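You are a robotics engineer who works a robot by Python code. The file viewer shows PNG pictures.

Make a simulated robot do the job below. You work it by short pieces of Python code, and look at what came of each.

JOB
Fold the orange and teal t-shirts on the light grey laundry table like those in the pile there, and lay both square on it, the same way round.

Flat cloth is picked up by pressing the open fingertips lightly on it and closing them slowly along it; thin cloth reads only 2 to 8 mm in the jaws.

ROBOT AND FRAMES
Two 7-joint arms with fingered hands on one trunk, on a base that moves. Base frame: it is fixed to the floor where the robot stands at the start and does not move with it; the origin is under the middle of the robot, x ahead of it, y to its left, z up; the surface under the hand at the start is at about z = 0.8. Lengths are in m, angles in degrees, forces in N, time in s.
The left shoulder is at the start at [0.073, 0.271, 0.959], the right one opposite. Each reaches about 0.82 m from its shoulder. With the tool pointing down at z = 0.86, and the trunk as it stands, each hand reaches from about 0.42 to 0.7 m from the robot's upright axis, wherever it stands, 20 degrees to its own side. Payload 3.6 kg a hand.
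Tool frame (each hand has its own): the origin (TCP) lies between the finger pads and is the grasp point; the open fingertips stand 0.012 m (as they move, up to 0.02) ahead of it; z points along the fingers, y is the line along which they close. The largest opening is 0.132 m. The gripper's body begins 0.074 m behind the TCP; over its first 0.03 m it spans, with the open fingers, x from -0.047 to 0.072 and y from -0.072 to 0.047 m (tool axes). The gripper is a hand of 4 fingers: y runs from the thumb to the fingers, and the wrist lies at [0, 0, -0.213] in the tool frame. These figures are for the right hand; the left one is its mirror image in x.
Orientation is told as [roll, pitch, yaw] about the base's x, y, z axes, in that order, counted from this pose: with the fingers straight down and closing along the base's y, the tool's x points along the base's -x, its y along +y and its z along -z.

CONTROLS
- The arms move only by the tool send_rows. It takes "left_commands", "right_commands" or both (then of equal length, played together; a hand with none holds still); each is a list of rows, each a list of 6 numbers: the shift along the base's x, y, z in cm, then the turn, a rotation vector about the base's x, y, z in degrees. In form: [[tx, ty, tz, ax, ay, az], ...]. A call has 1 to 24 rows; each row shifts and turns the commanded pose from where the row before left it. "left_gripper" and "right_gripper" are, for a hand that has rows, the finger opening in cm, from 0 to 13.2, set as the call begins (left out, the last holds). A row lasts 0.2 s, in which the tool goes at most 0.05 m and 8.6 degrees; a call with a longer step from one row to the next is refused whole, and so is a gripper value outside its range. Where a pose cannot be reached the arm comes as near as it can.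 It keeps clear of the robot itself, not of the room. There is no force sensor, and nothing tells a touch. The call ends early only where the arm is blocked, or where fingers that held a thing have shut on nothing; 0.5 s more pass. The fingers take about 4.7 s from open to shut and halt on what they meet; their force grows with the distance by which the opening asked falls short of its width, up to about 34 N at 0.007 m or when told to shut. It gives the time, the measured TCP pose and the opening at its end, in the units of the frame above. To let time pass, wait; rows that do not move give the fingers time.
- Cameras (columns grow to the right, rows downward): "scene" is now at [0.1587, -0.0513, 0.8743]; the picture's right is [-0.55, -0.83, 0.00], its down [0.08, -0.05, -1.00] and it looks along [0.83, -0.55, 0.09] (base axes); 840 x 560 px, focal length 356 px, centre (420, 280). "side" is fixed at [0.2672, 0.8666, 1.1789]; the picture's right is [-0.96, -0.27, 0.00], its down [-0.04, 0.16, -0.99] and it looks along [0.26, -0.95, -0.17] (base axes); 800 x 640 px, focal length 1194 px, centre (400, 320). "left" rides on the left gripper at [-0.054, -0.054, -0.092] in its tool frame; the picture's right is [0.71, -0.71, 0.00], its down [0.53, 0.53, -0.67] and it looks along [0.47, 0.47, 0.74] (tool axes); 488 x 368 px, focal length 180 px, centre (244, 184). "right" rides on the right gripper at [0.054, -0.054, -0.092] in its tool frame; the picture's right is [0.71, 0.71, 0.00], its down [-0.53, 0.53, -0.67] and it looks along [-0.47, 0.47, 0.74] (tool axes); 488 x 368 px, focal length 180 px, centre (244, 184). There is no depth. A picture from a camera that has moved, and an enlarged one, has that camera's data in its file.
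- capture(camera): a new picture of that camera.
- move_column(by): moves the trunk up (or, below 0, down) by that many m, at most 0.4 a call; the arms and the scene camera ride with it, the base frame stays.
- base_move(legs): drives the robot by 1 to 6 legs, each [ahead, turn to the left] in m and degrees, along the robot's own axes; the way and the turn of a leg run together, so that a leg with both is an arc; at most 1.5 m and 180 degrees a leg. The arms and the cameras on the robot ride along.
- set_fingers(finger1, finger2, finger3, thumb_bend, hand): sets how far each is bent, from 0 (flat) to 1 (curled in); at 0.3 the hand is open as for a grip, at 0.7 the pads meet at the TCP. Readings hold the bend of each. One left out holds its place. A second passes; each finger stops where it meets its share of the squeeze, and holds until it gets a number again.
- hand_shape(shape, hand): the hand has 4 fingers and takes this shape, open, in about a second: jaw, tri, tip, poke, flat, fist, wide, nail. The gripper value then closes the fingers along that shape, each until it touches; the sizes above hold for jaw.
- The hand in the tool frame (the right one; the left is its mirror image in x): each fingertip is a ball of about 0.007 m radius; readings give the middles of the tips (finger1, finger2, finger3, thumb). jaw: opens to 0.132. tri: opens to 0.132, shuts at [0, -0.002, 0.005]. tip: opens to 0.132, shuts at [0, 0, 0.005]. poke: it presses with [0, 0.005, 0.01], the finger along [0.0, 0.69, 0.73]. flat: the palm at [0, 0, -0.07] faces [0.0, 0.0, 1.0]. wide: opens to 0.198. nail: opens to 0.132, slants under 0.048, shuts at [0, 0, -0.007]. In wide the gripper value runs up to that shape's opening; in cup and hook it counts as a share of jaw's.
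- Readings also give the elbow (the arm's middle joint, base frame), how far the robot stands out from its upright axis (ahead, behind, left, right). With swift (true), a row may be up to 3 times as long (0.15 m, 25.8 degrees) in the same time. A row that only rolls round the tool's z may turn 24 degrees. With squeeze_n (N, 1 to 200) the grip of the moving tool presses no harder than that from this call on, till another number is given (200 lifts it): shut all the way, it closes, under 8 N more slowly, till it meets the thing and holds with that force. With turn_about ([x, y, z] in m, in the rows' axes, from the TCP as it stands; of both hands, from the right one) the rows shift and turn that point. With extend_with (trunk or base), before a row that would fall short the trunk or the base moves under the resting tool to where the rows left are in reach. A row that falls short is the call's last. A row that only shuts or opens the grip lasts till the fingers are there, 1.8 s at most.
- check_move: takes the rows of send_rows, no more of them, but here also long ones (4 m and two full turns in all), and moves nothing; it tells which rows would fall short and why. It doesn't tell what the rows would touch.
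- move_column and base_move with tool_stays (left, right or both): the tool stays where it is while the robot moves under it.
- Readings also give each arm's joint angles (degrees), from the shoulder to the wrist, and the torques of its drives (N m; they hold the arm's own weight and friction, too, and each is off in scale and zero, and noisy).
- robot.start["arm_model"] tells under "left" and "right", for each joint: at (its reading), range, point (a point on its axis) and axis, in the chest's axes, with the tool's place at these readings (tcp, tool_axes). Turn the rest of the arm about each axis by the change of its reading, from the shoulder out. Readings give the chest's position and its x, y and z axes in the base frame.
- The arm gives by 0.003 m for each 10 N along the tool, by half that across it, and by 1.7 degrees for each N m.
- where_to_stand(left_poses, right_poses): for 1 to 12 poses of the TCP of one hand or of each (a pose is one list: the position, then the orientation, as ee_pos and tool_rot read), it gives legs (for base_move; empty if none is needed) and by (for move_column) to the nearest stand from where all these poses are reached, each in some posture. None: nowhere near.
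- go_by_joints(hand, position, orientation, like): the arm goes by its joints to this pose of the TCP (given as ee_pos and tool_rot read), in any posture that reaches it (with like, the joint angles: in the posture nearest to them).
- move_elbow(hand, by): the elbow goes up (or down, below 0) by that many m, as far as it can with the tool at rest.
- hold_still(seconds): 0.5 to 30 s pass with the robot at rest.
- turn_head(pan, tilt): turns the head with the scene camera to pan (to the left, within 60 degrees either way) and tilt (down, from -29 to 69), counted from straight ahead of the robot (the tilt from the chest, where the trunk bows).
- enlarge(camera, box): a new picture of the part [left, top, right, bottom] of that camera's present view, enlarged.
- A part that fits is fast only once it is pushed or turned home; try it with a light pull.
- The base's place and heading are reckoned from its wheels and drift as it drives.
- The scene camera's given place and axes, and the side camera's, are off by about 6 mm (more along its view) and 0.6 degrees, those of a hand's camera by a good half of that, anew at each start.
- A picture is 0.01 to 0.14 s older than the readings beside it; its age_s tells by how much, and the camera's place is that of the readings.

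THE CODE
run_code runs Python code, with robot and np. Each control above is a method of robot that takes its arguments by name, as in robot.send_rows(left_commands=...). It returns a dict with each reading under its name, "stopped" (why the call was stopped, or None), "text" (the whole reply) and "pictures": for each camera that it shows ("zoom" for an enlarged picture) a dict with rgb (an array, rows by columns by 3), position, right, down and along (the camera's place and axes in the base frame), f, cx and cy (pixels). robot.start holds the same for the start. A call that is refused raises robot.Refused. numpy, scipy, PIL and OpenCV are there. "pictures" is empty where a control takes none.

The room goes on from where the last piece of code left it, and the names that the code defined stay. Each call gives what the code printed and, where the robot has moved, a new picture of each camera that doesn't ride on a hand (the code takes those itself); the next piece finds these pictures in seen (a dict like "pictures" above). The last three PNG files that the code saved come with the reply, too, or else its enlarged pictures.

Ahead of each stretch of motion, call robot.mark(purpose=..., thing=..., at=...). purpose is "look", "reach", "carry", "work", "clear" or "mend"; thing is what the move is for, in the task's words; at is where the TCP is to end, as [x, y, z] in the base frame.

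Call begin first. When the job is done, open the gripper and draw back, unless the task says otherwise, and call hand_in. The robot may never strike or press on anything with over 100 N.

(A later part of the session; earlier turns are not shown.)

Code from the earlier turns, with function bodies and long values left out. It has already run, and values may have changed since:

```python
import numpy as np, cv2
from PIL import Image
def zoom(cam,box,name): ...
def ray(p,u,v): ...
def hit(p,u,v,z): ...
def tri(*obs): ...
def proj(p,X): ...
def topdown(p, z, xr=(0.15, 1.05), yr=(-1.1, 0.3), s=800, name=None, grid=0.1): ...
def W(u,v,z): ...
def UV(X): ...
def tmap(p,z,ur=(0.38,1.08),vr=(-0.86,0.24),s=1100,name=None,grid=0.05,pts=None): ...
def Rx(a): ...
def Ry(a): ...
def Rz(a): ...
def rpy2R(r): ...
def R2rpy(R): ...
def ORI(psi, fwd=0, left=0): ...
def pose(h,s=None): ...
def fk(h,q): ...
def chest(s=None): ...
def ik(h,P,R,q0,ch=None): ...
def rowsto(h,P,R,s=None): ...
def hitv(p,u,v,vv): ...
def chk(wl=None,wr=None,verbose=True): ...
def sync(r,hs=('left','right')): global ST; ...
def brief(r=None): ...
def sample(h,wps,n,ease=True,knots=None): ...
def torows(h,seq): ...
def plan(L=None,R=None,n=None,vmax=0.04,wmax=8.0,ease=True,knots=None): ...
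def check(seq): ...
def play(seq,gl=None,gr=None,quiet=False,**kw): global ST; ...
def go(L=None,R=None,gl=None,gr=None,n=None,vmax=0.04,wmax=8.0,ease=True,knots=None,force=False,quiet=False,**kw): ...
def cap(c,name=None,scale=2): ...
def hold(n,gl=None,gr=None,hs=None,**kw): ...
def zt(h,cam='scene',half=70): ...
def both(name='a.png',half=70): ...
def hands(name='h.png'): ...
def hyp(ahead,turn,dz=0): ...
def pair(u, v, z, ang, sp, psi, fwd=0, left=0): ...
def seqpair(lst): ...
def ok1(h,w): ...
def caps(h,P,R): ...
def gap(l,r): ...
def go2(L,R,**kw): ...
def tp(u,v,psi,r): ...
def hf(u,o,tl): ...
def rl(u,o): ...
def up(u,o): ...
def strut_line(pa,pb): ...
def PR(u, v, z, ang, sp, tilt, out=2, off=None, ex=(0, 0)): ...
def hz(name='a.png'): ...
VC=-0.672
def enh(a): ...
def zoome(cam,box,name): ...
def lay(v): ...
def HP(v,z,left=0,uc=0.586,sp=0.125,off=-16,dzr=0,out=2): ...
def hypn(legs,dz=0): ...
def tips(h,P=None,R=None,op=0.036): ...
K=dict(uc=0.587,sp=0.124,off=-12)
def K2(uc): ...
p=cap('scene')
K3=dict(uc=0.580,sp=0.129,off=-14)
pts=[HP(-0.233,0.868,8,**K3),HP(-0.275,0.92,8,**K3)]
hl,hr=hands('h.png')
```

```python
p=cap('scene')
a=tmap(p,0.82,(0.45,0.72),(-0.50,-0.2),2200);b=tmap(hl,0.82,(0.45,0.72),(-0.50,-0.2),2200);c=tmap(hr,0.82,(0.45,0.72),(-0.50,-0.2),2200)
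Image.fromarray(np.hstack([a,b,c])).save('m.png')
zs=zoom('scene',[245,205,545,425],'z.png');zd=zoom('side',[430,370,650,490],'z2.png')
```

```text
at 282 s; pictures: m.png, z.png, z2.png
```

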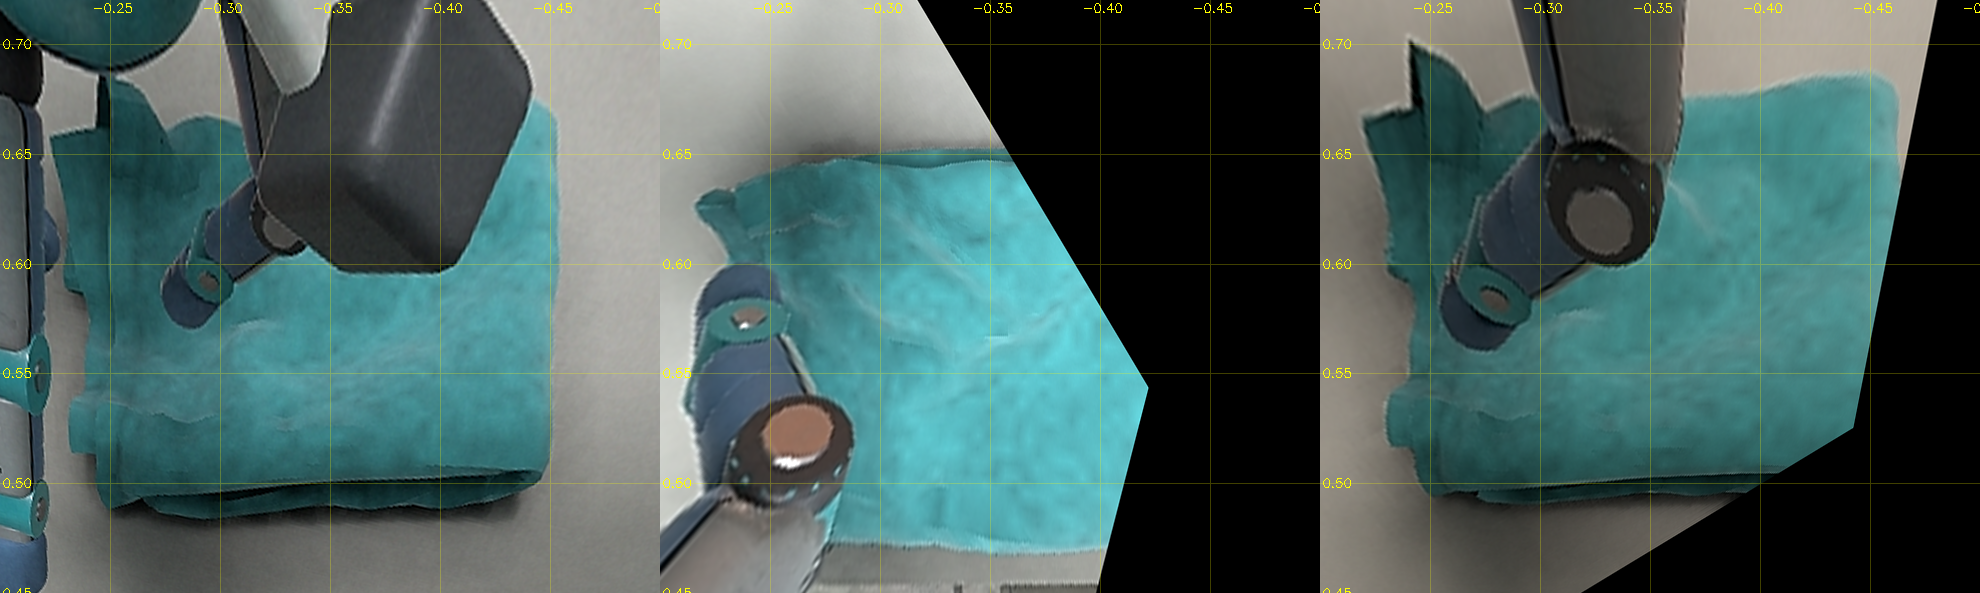

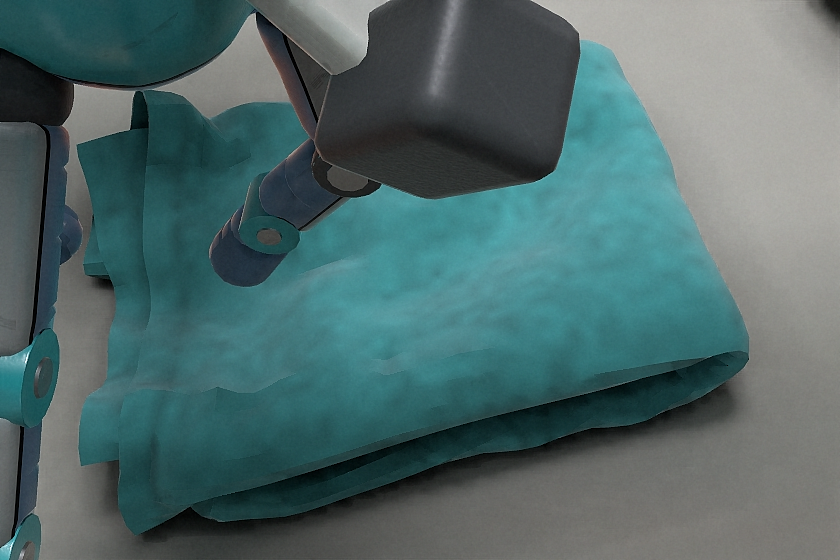

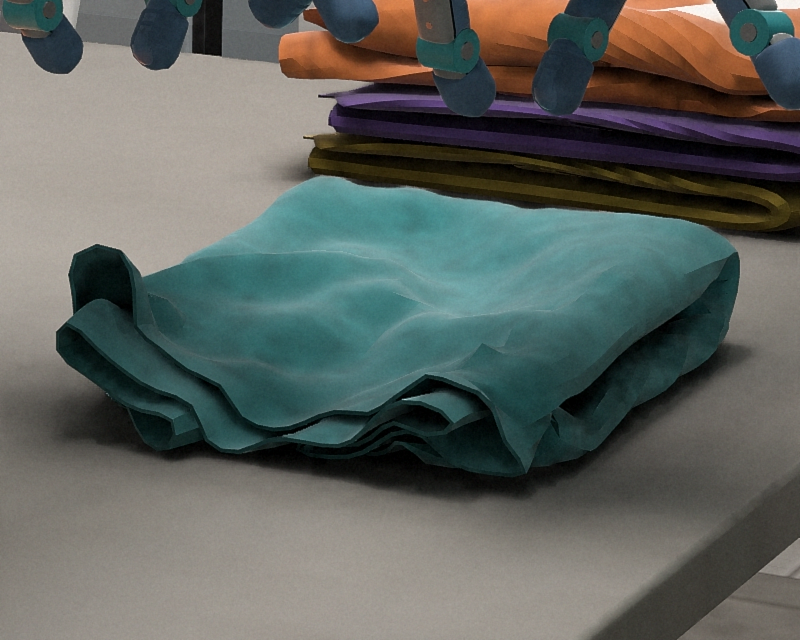

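```python
def TR(D=0.03,du=-0.005,off=None,t=-35):
    f=lambda *a:PR(*a,off=off)
    return [f(0.582,-0.438,0.865,0,0.129,12),f(0.582,-0.438,0.8125,0,0.129,12),f(0.585,-0.42,0.85,0,0.129,12),f(0.587,-0.41,0.96,0,0.129,5),f(0.61,-0.43,1.065+D,8,0.129,0),f(0.69,-0.56,1.085+D,48,0.13,-15),f(0.762+du,VC,1.062+D,90,0.13,t)]+[f(u+du,VC,z+D,90,0.13,t) for u,z in ((0.752,1.032),(0.722,1.003),(0.64,0.942),(0.595,0.925),(0.56,0.89),(0.547,0.860),(0.541,0.857))]+[f(0.515+du,VC,0.859+D,90,0.13,-28),f(0.487+du,VC,0.862+D,90,0.13,-24),f(0.475+du,VC,0.90+D,90,0.13,-18)]
for legs in ([[-0.012,-26.5]],[[0.0,-26.5]],[[0.012,-26.5]],[[0.02,-26.5]],[[0.012,-24]],[[0.012,-29]]):
    H=hypn(legs);L,R=seqpair(TR());chk(H(L),H(R))
```

```text
stand [ 0.202 -0.28   0.   ] -40.0
right hand would fall short: row 7 (row 7: the arm is stretched; short by 0.019 m and 5.0 degrees; another posture of the arm reaches the last pose; with extend_with the robot looks for a place from which the rows are in reach)
stand [ 0.212 -0.285  0.   ] -40.0
every row is in reach
stand [ 0.223 -0.291  0.   ] -40.0
every row is in reach
stand [ 0.23  -0.294  0.   ] -40.0
every row is in reach
stand [ 0.223 -0.29   0.   ] -37.5
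every row is in reach
stand [ 0.223 -0.291  0.   ] -42.5
every row is in reach
at 282 s; pictures: scene, side
```

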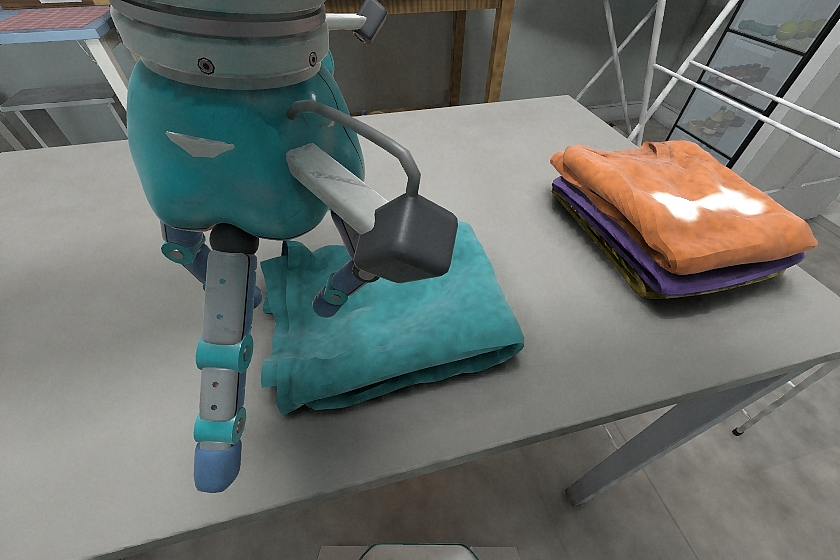

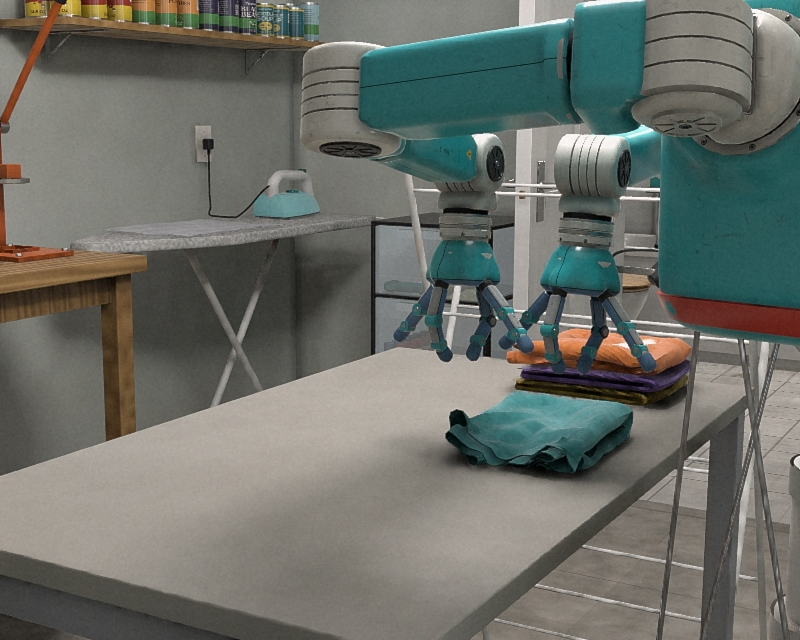

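```python
l,r_=PR(0.582,-0.438,0.865,0,0.129,12)
robot.mark(purpose="reach",thing="fold edge of the folded teal t-shirt",at=[float(x) for x in r_[0]])
r=robot.base_move(legs=[[0.01,-26.5]]);sync(r);brief();print(r['robot x, y, heading'])
p=cap('scene');tmap(p,0.815,(0.45,0.80),(-0.82,-0.18),2200,'m.png')
zs=zoom('scene',[380,70,700,290],'z.png');zd=zoom('side',[495,305,705,425],'z2.png')
```

```text
t 284.1 stopped None chest [ 0.236 -0.277  1.212]
  left [ 0.6303 -0.4466  0.92  ] err mm [0. 0. 0.] rpy [7.1, 3.9, -53.9] w 0.0301 q [80.6, 34.2, -84.0, 96.1, -93.6, 84.9, -13.0] tau [14.91, 4.18, 4.92, -0.02, -0.06, 0.01, 0.03]
  right [ 0.5132 -0.3921  0.9202] err mm [0. 0. 0.] rpy [8.2, 0.2, -53.7] w 0.0291 q [79.8, 11.0, -80.7, 102.0, 74.3, -78.0, 17.1] tau [12.26, 1.26, 6.14, 1.04, 0.05, 0.0, -0.04]
[0.1574, -0.3264, -53.2]
at 284 s; pictures: scene, side, m.png, z.png, z2.png
```

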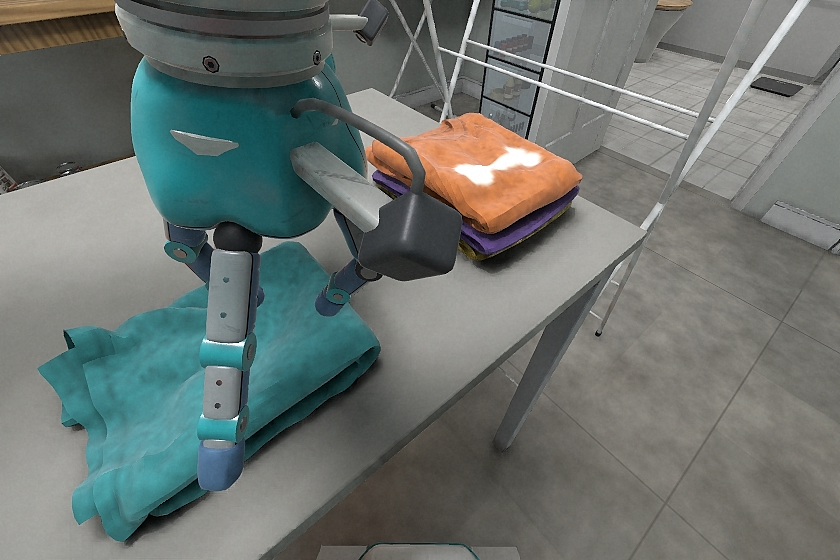

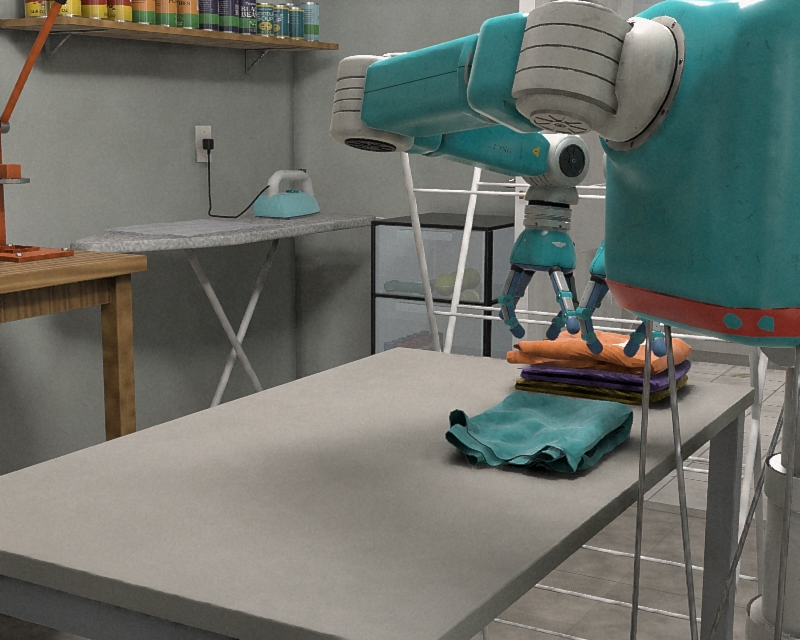

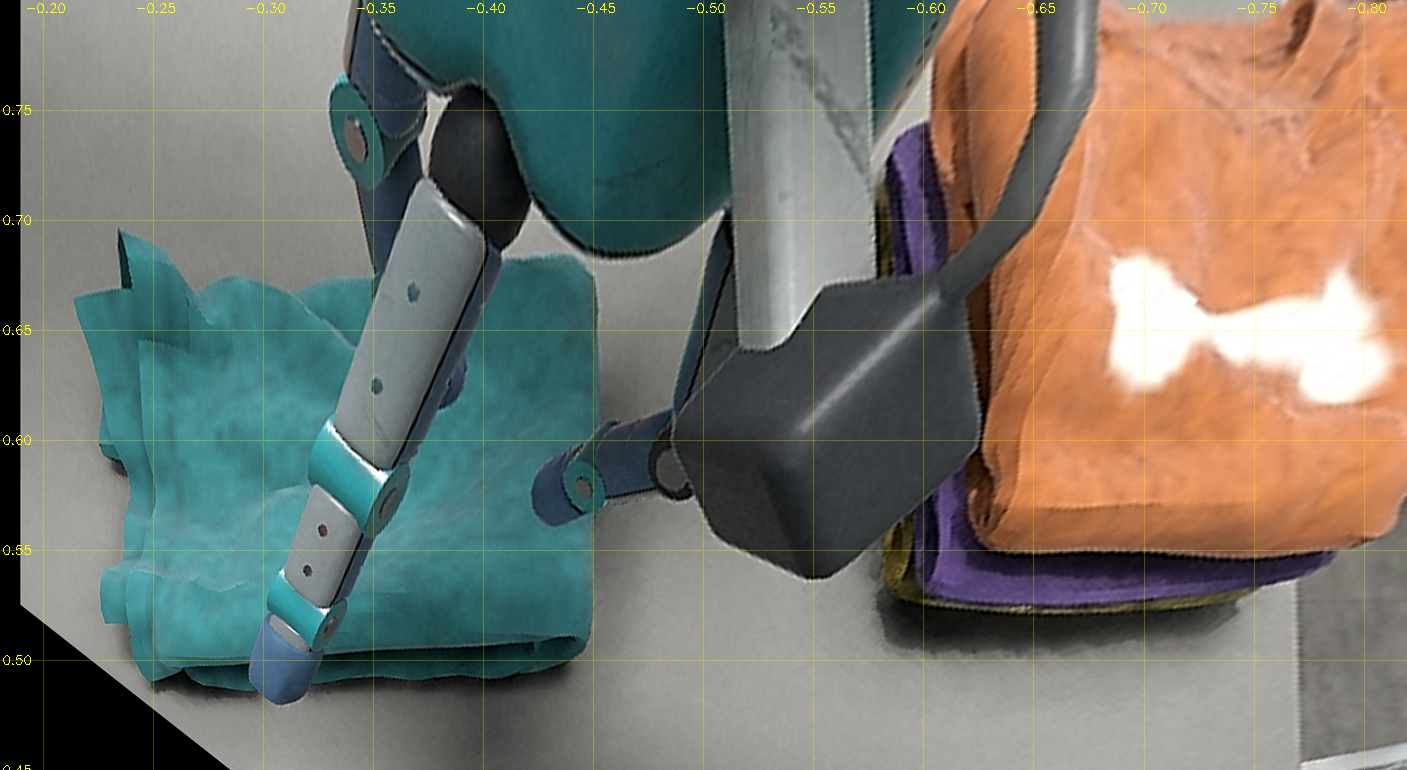

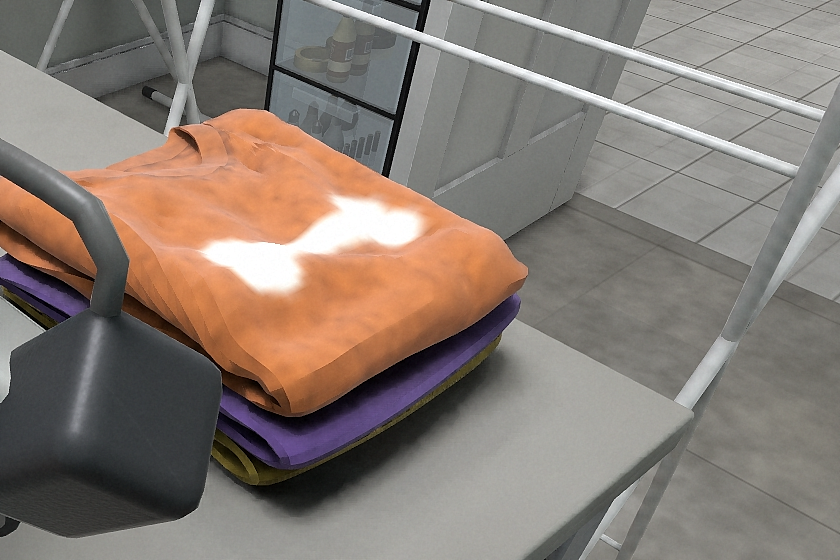

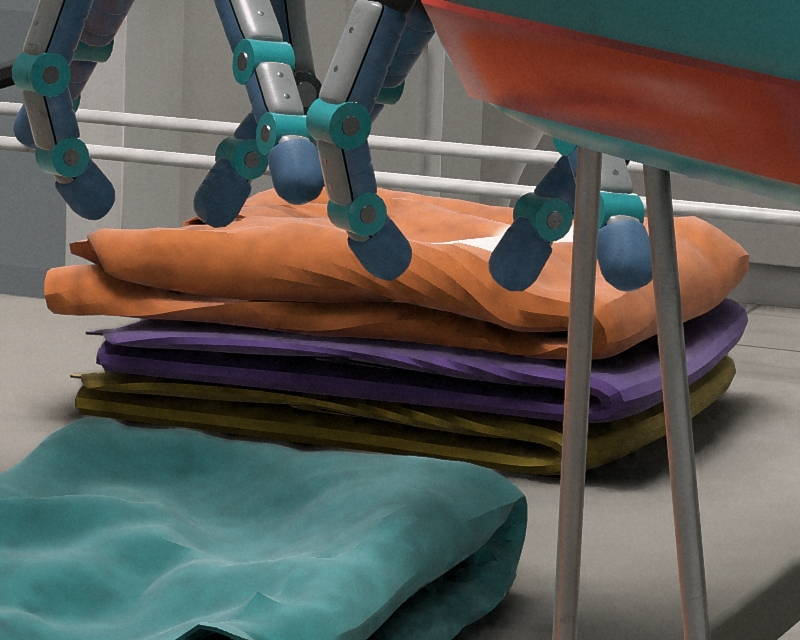

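```python
for n,a,b in [('orange near-left',(292,408),(597,352)),('orange near-right',(527,273),(749,258)),('print left',(272,290),(522,254)),('purple nl',(288,462),(617,412)),('purple nr',(519,300),(742,305)),('olive nl',(255,480),(572,466))]:
    x,e=tri((zs,*a),(zd,*b));print(n,UV(x).round(3),e)
L,R=seqpair(TR());chk(L,R)
l,r_=PR(0.582,-0.435,0.868,0,0.129,12)
go2([l],[r_],gl=3.8,gr=3.8)
zl=robot.enlarge(camera='left',box=[130,50,400,260])['pictures']['zoom'];zr=robot.enlarge(camera='right',box=[100,50,370,260])['pictures']['zoom']
a=tmap(zl,0.815,(0.58,0.70),(-0.50,-0.37),5000,None,0.02,tips('left',op=0.038));b=tmap(zr,0.815,(0.47,0.59),(-0.50,-0.37),5000,None,0.02,tips('right',op=0.038))
Image.fromarray(np.hstack([a[:599,:649],b[:599,:649]])).save('m.png');hl,hr=hands('h.png')
```

```text
orange near-left [ 0.534 -0.603  0.844] [0.0007, 0.0007]
orange near-right [ 0.524 -0.741  0.856] [0.0021, 0.0021]
print left [ 0.569 -0.621  0.873] [0.0011, 0.0011]
purple nl [ 0.524 -0.595  0.826] [0.0014, 0.0014]
purple nr [ 0.529 -0.753  0.835] [0.0014, 0.0014]
olive nl [ 0.539 -0.594  0.805] [0.0012, 0.0012]
every row is in reach
hand gap 0.006
t 285.4 stopped None chest [ 0.237 -0.277  1.212]
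  left [ 0.6468 -0.4353  0.8676] err mm [ 0.3 -0.3 -0.4] rpy [11.5, 2.0, -30.8] w 0.0377 q [76.0, 31.6, -87.0, 89.1, -96.4, 83.8, 5.4] tau [14.53, 3.23, 4.35, 0.62, -0.13, 0.02, 0.07]
  right [ 0.5177 -0.4347  0.8678] err mm [ 0.2  0.3 -0.2] rpy [12.5, -1.9, -30.9] w 0.0374 q [74.0, 17.9, -85.3, 99.7, 73.3, -67.4, -15.2] tau [12.18, 1.29, 5.72, 1.14, 0.03, 0.04, 0.02]
at 285 s; pictures: scene, side, m.png, h.png
```

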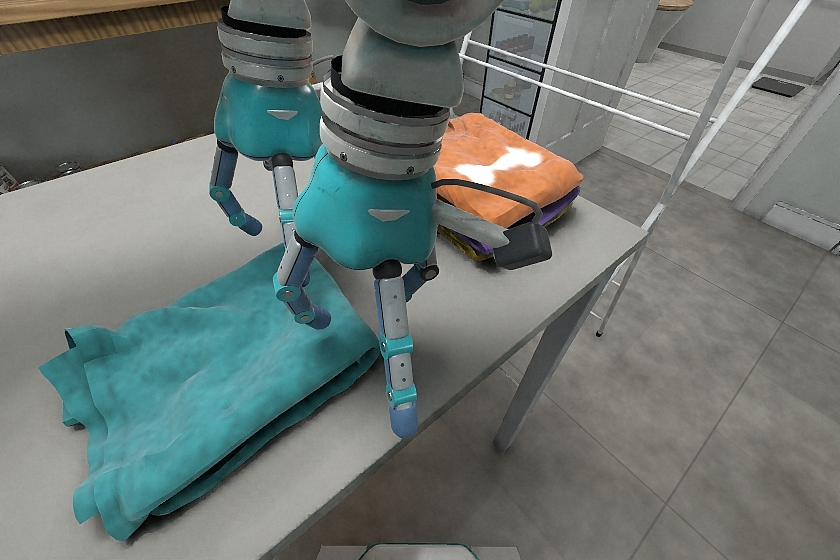

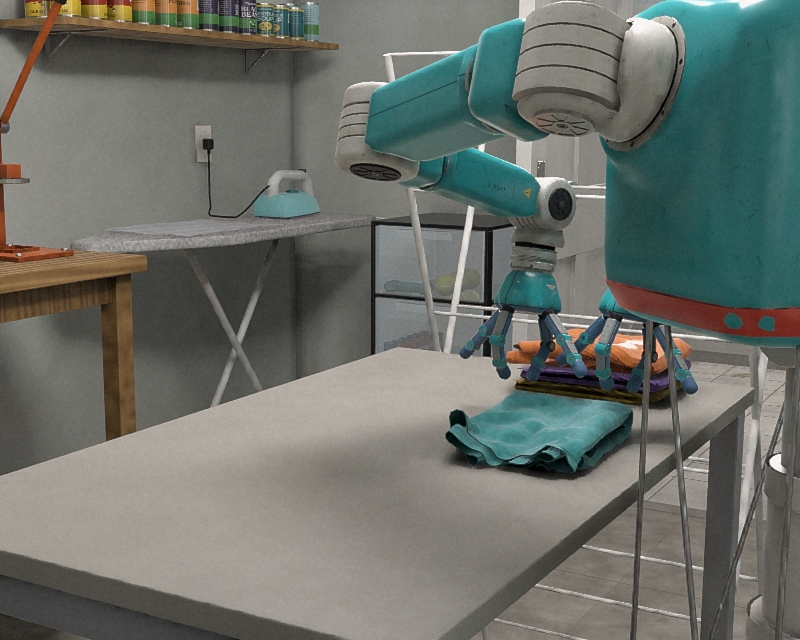

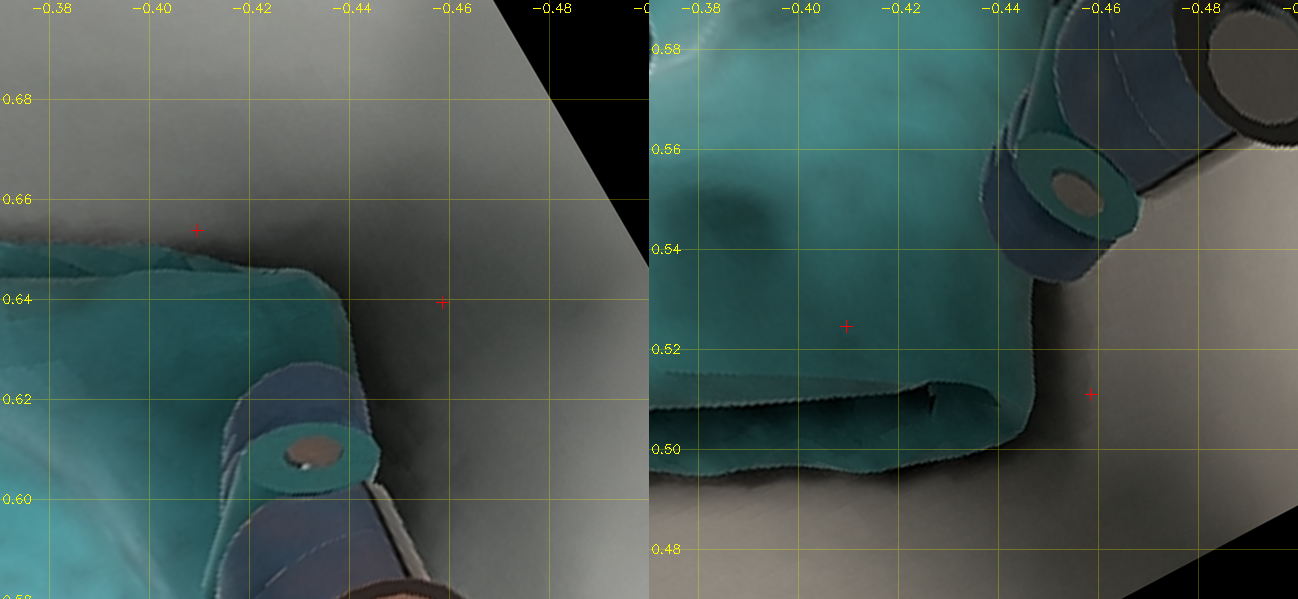

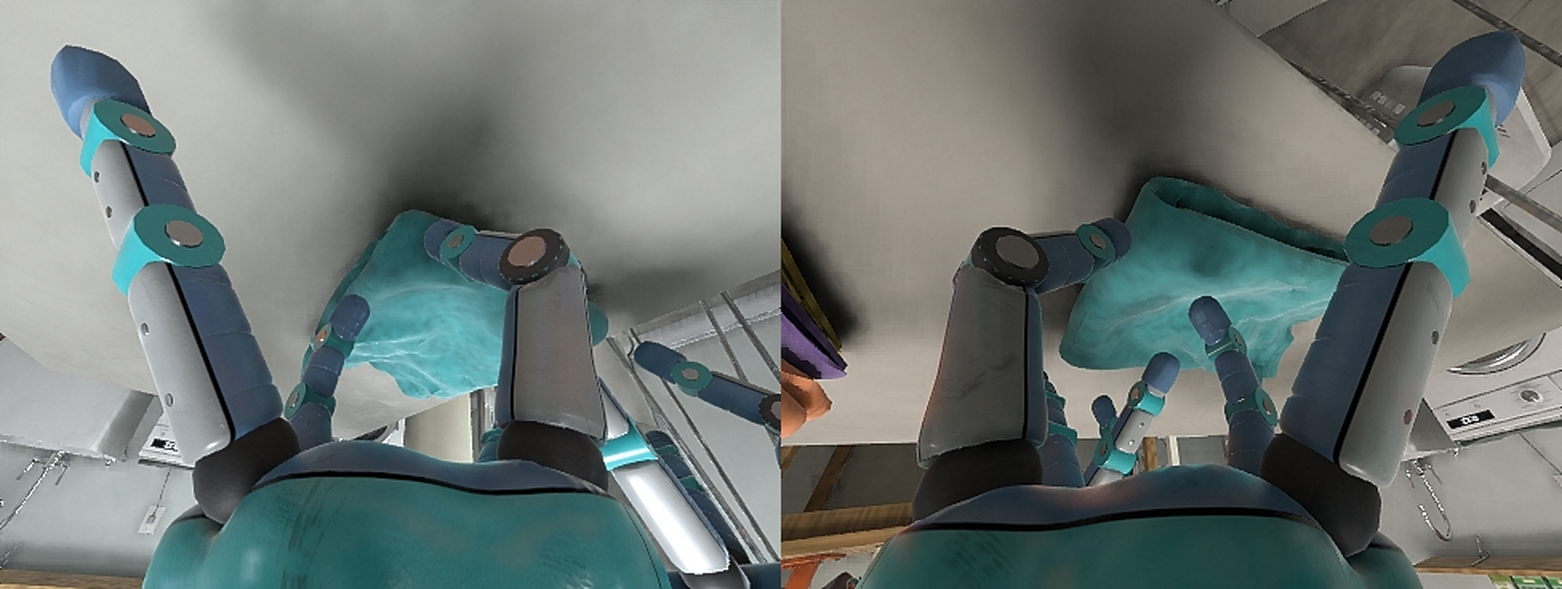

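```python
for off in (-16,-14,-12,-10):
    for sp in (0.124,0.126,0.129):
        print(off,sp,[round(float(gap(*PR(0.58,-0.43,0.85,0,sp,t,off=off))),4) for t in (12,5,0,-15,-25,-35)])
for off in (-12,-14):
    L,R=seqpair(TR(off=off));chk(L,R)
```

```text
-16 0.124 [0.0045, 0.0041, 0.0041, 0.0047, 0.0061, 0.007]
-16 0.126 [0.0063, 0.0061, 0.0061, 0.0064, 0.0078, 0.0089]
-16 0.129 [0.009, 0.009, 0.009, 0.0091, 0.0104, 0.0097]
-14 0.124 [0.0054, 0.0053, 0.0053, 0.0055, 0.0062, 0.0048]
-14 0.126 [0.0074, 0.0072, 0.0072, 0.0075, 0.0082, 0.0053]
-14 0.129 [0.0104, 0.01, 0.01, 0.0105, 0.0086, 0.0061]
-12 0.124 [0.0061, 0.0061, 0.0061, 0.0061, 0.0041, 0.0012]
-12 0.126 [0.0063, 0.0067, 0.0067, 0.0061, 0.0044, 0.0018]
-12 0.129 [0.0067, 0.0072, 0.0074, 0.0065, 0.0046, 0.0023]
-10 0.124 [0.0019, 0.0019, 0.0019, 0.0017, 0.0008, -0.0019]
-10 0.126 [0.0019, 0.0023, 0.0025, 0.0017, 0.0006, -0.0016]
-10 0.129 [0.0022, 0.0027, 0.0029, 0.0021, 0.0007, -0.0016]
every row is in reach
every row is in reach
at 285 s; pictures: scene, side
```

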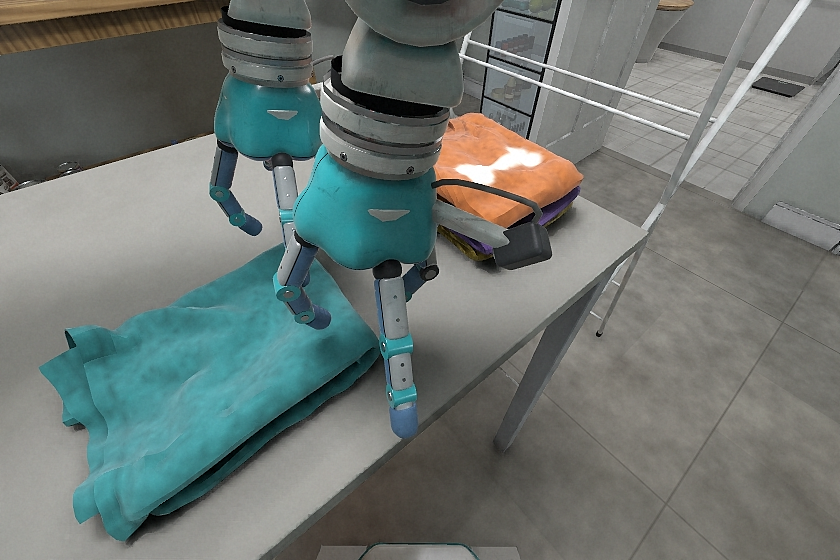

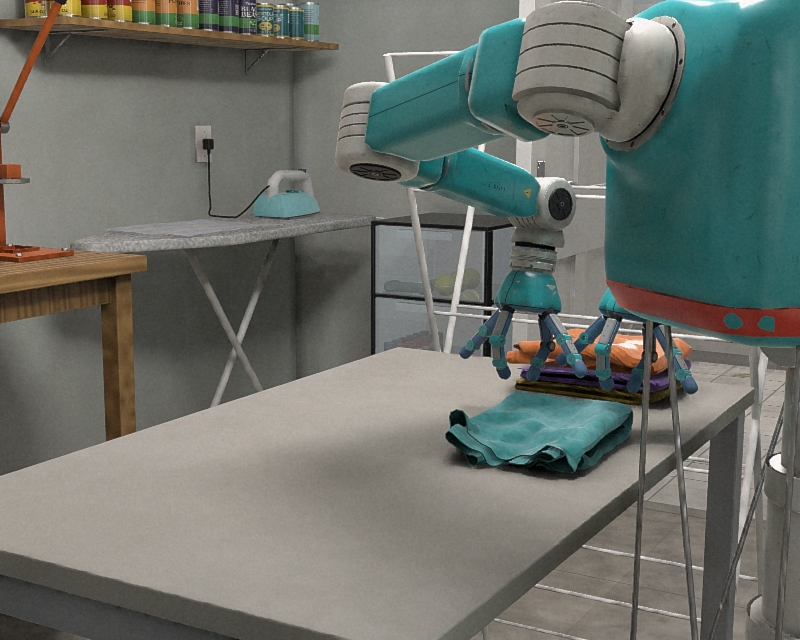

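```python
def low(pr,dz=-0.0025): return pr[0],(pr[1][0]+[0,0,dz],pr[1][1])
pts=[PR(0.5775,-0.4335,0.845,0,0.125,12,off=-14),low(PR(0.577,-0.433,0.815,0,0.125,12,off=-14))]
robot.mark(purpose="reach",thing="fold edge of the folded teal t-shirt",at=[float(x) for x in pts[-1][1][0]])
go2(*seqpair(pts),n=7)
hz('a.png')
```

```text
hand gap 0.006
t 287.1 stopped None chest [ 0.235 -0.277  1.213]
  left [ 0.6397 -0.4343  0.8176] err mm [ 0.2 -1.3  2.6] rpy [11.4, 1.9, -29.1] w 0.0382 q [71.6, 28.1, -89.5, 84.3, -100.0, 79.8, 6.1] tau [12.44, 2.74, 2.34, 0.86, 0.22, -0.05, 0.03]
  right [ 0.5144 -0.4334  0.815 ] err mm [-0.1 -0.4  2.5] rpy [12.3, -1.8, -29.2] w 0.0383 q [69.3, 15.0, -89.2, 93.7, 69.7, -63.6, -19.5] tau [10.48, -0.13, 3.94, 0.82, -0.03, 0.25, -0.03]
at 287 s; pictures: scene, side, a.png
```

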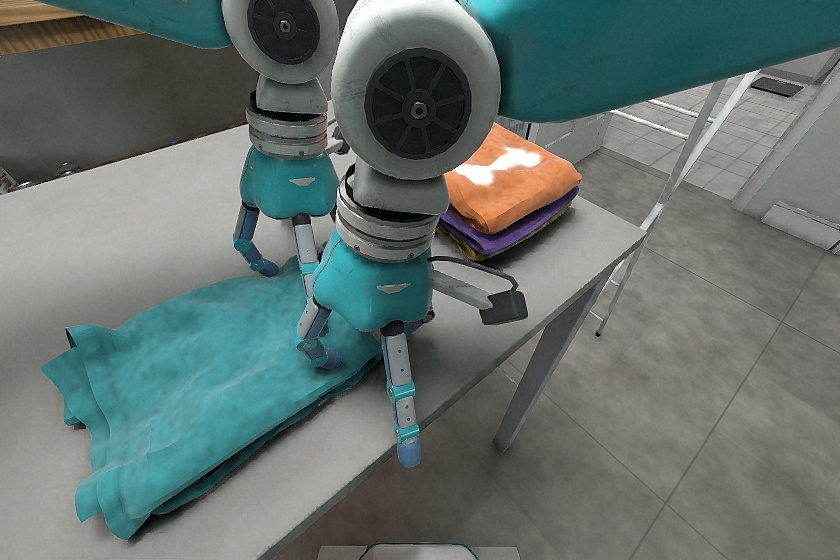

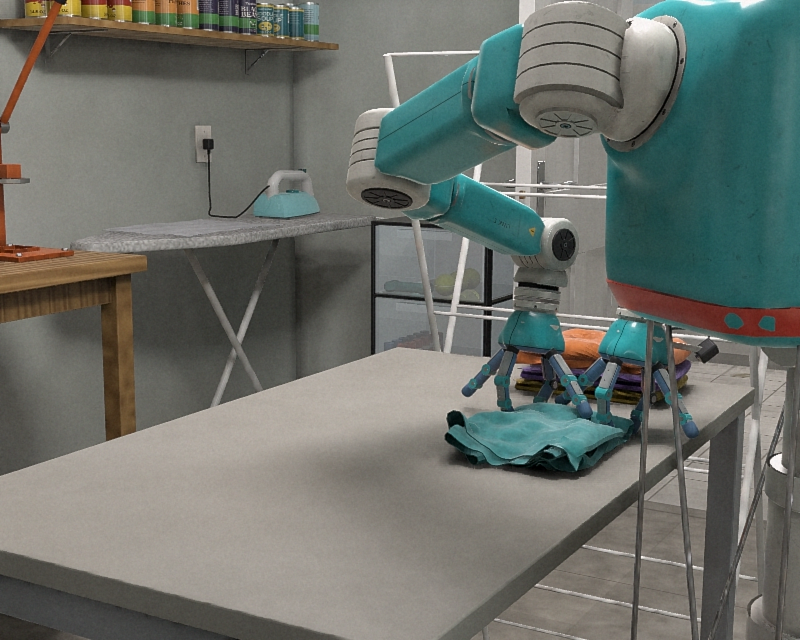

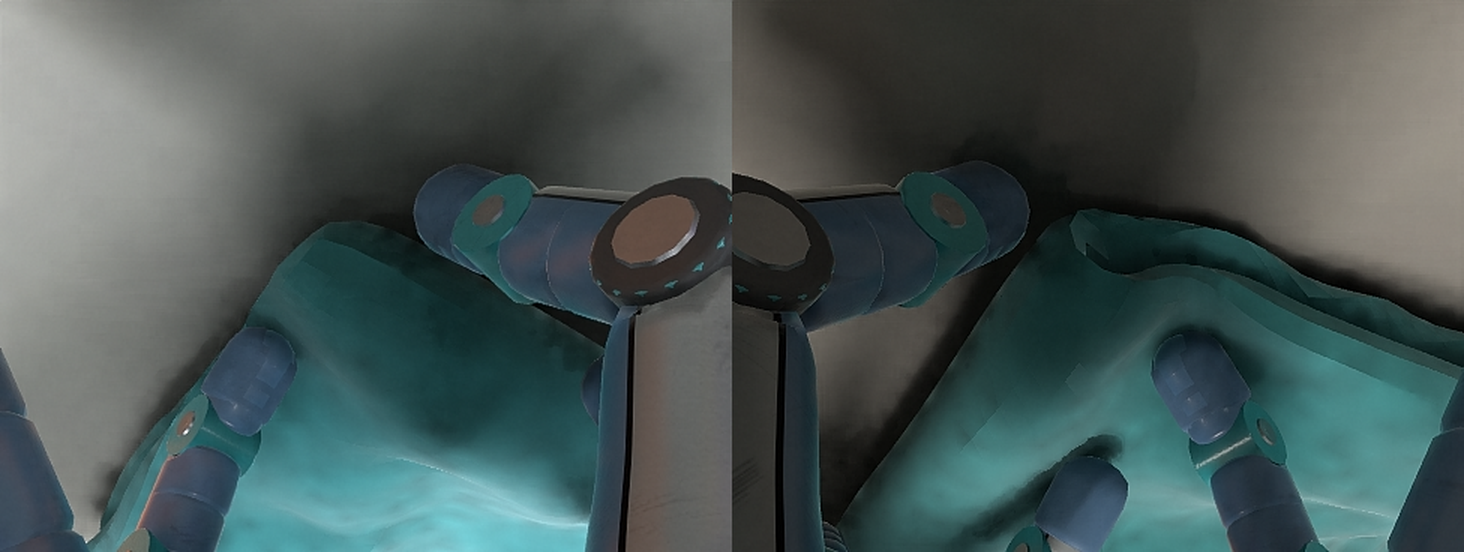

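```python
l,r_=low(PR(0.5785,-0.415,0.8135,0,0.125,12,off=-14),-0.002)
go2([l],[r_],gl=0,gr=0,n=7,ease=False,quiet=True);hold(1,0,0)
hz('a.png')
robot.mark(purpose="carry",thing="folded teal t-shirt",at=[float(x) for x in PR(0.536,VC,0.887,90,0.127,-35)[1][0]])
go2(*seqpair([PR(0.579,-0.411,0.84,0,0.125,12,off=-14),PR(0.579,-0.405,0.875,0,0.125,10,off=-14)]),n=6)
hz('b.png');zoom('side',[430,300,720,490],'z.png');
```

```text
hand gap 0.006
t 290.1 stopped None chest [ 0.236 -0.277  1.212]
  left [ 0.6407 -0.4169  0.8153] err mm [-0.3 -1.9  1.8] rpy [11.4, 2.2, -29.2] w 0.0 q [70.9, 31.0, -90.0, 88.4, -100.7, 79.2, 7.2] tau [12.4, 3.66, 2.45, 0.01, -0.13, 0.15, 0.04]
  right [ 0.5169 -0.4155  0.8127] err mm [ 0.9 -0.5  1.2] rpy [12.6, -1.8, -29.3] w 0.0092 q [69.2, 12.3, -89.2, 92.5, 68.8, -63.7, -18.0] tau [10.16, 0.5, 3.68, 1.65, 0.36, -0.31, -0.04]
hand gap 0.006
t 292.2 stopped None chest [ 0.237 -0.277  1.212]
  left [ 0.6412 -0.4059  0.8754] err mm [-0.3 -0.9  0.4] rpy [9.6, 2.0, -28.8] w 0.0 q [74.9, 38.2, -86.5, 99.1, -97.3, 82.4, 10.8] tau [14.73, 4.4, 4.82, 0.48, 0.03, 0.2, 0.05]
  right [ 0.517  -0.4056  0.8749] err mm [ 0.5 -0.6 -0.1] rpy [10.7, -1.9, -29.3] w 0.009 q [76.3, 12.9, -85.4, 98.6, 73.6, -69.8, -12.6] tau [11.57, 0.94, 5.85, 1.12, 0.21, 0.11, -0.08]
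at 292 s; pictures: scene, side, a.png, b.png, z.png
```

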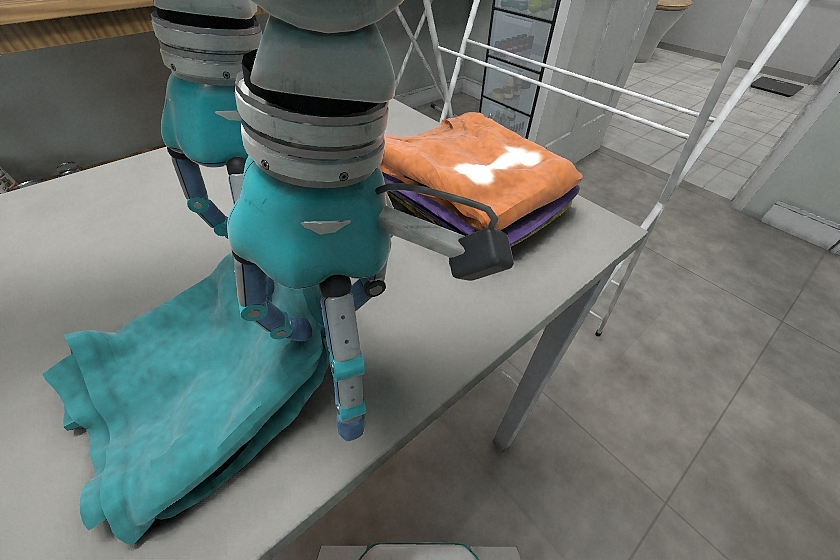

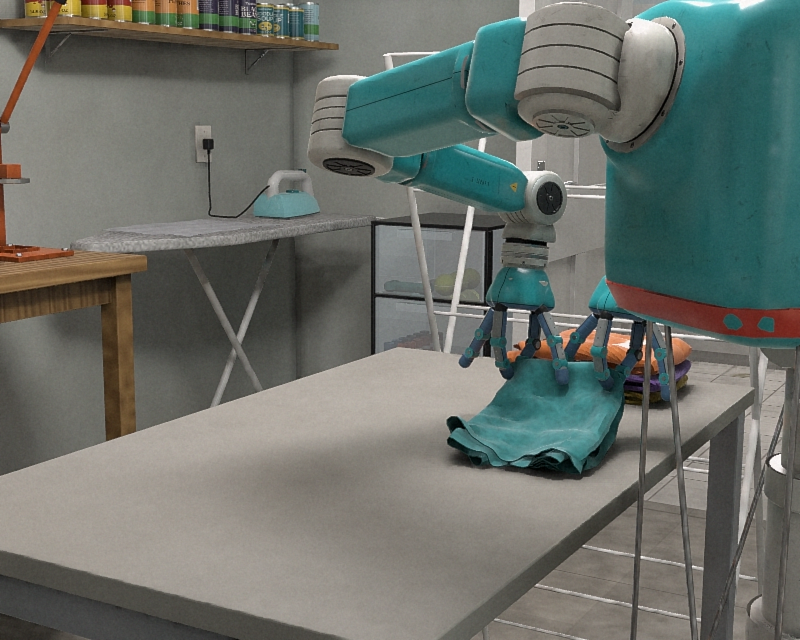

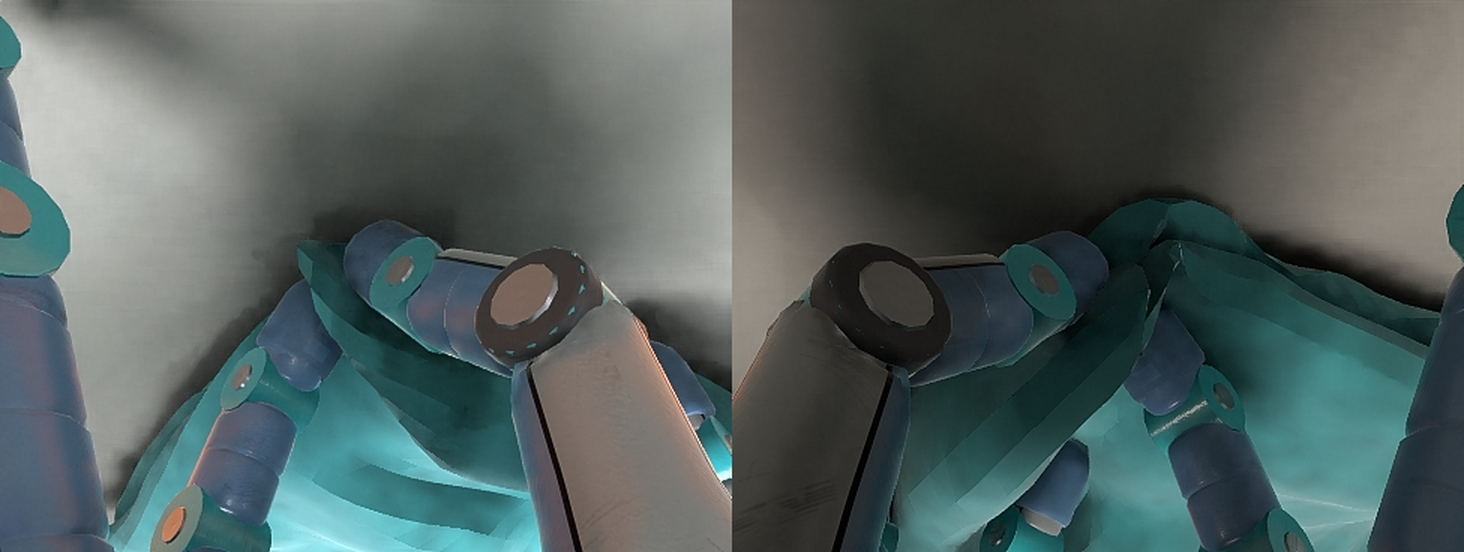

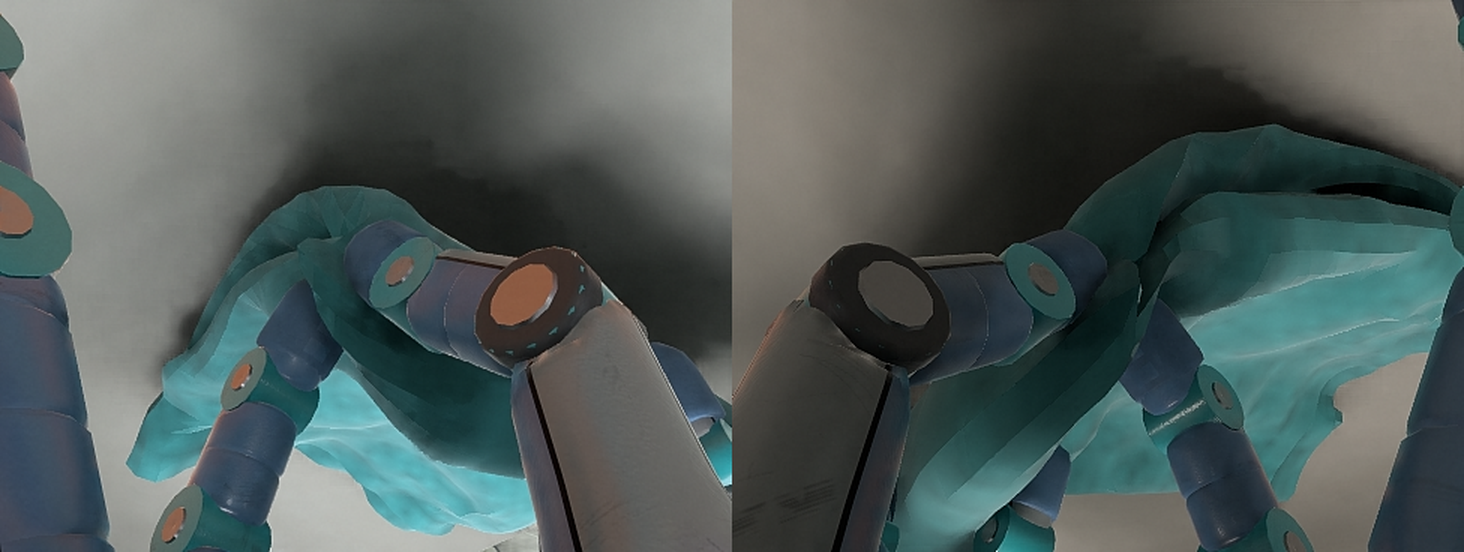

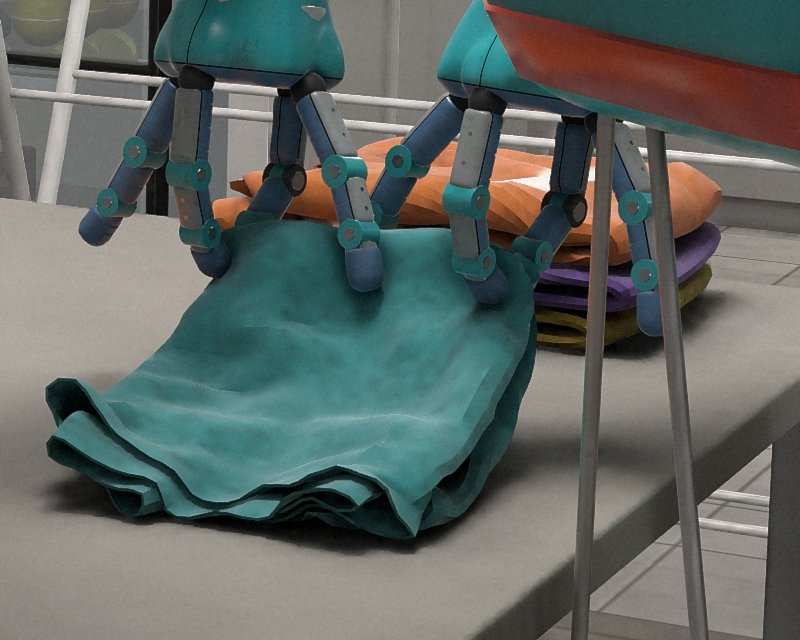

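```python
pts=[PR(0.583,-0.40,0.96,0,0.125,5,off=-14),PR(0.60,-0.42,1.085,6,0.126,0,off=-15)]
go2(*seqpair(pts),n=12)
hz('b.png');zd=zoom('side',[430,170,730,480],'z.png');hl,hr=hands('h.png')
```

```text
hand gap 0.006
t 295.3 stopped None chest [ 0.237 -0.277  1.212]
  left [ 0.663  -0.4144  1.0847] err mm [ 0.3 -1.  -0.3] rpy [-0.6, 2.3, -24.2] w 0.0 q [90.0, 53.0, -71.0, 106.0, -77.6, 90.7, 11.1] tau [14.57, 3.43, 5.04, -1.35, -0.08, 0.08, 0.04]
  right [ 0.5378 -0.4272  1.0852] err mm [ 0.4 -0.6  0.2] rpy [0.6, -1.8, -24.2] w 0.0089 q [98.1, 15.3, -67.1, 95.5, 95.4, -93.6, -19.0] tau [12.85, 4.15, 6.2, -0.39, 0.11, -0.06, 0.0]
at 296 s; pictures: scene, side, b.png, z.png, h.png
```

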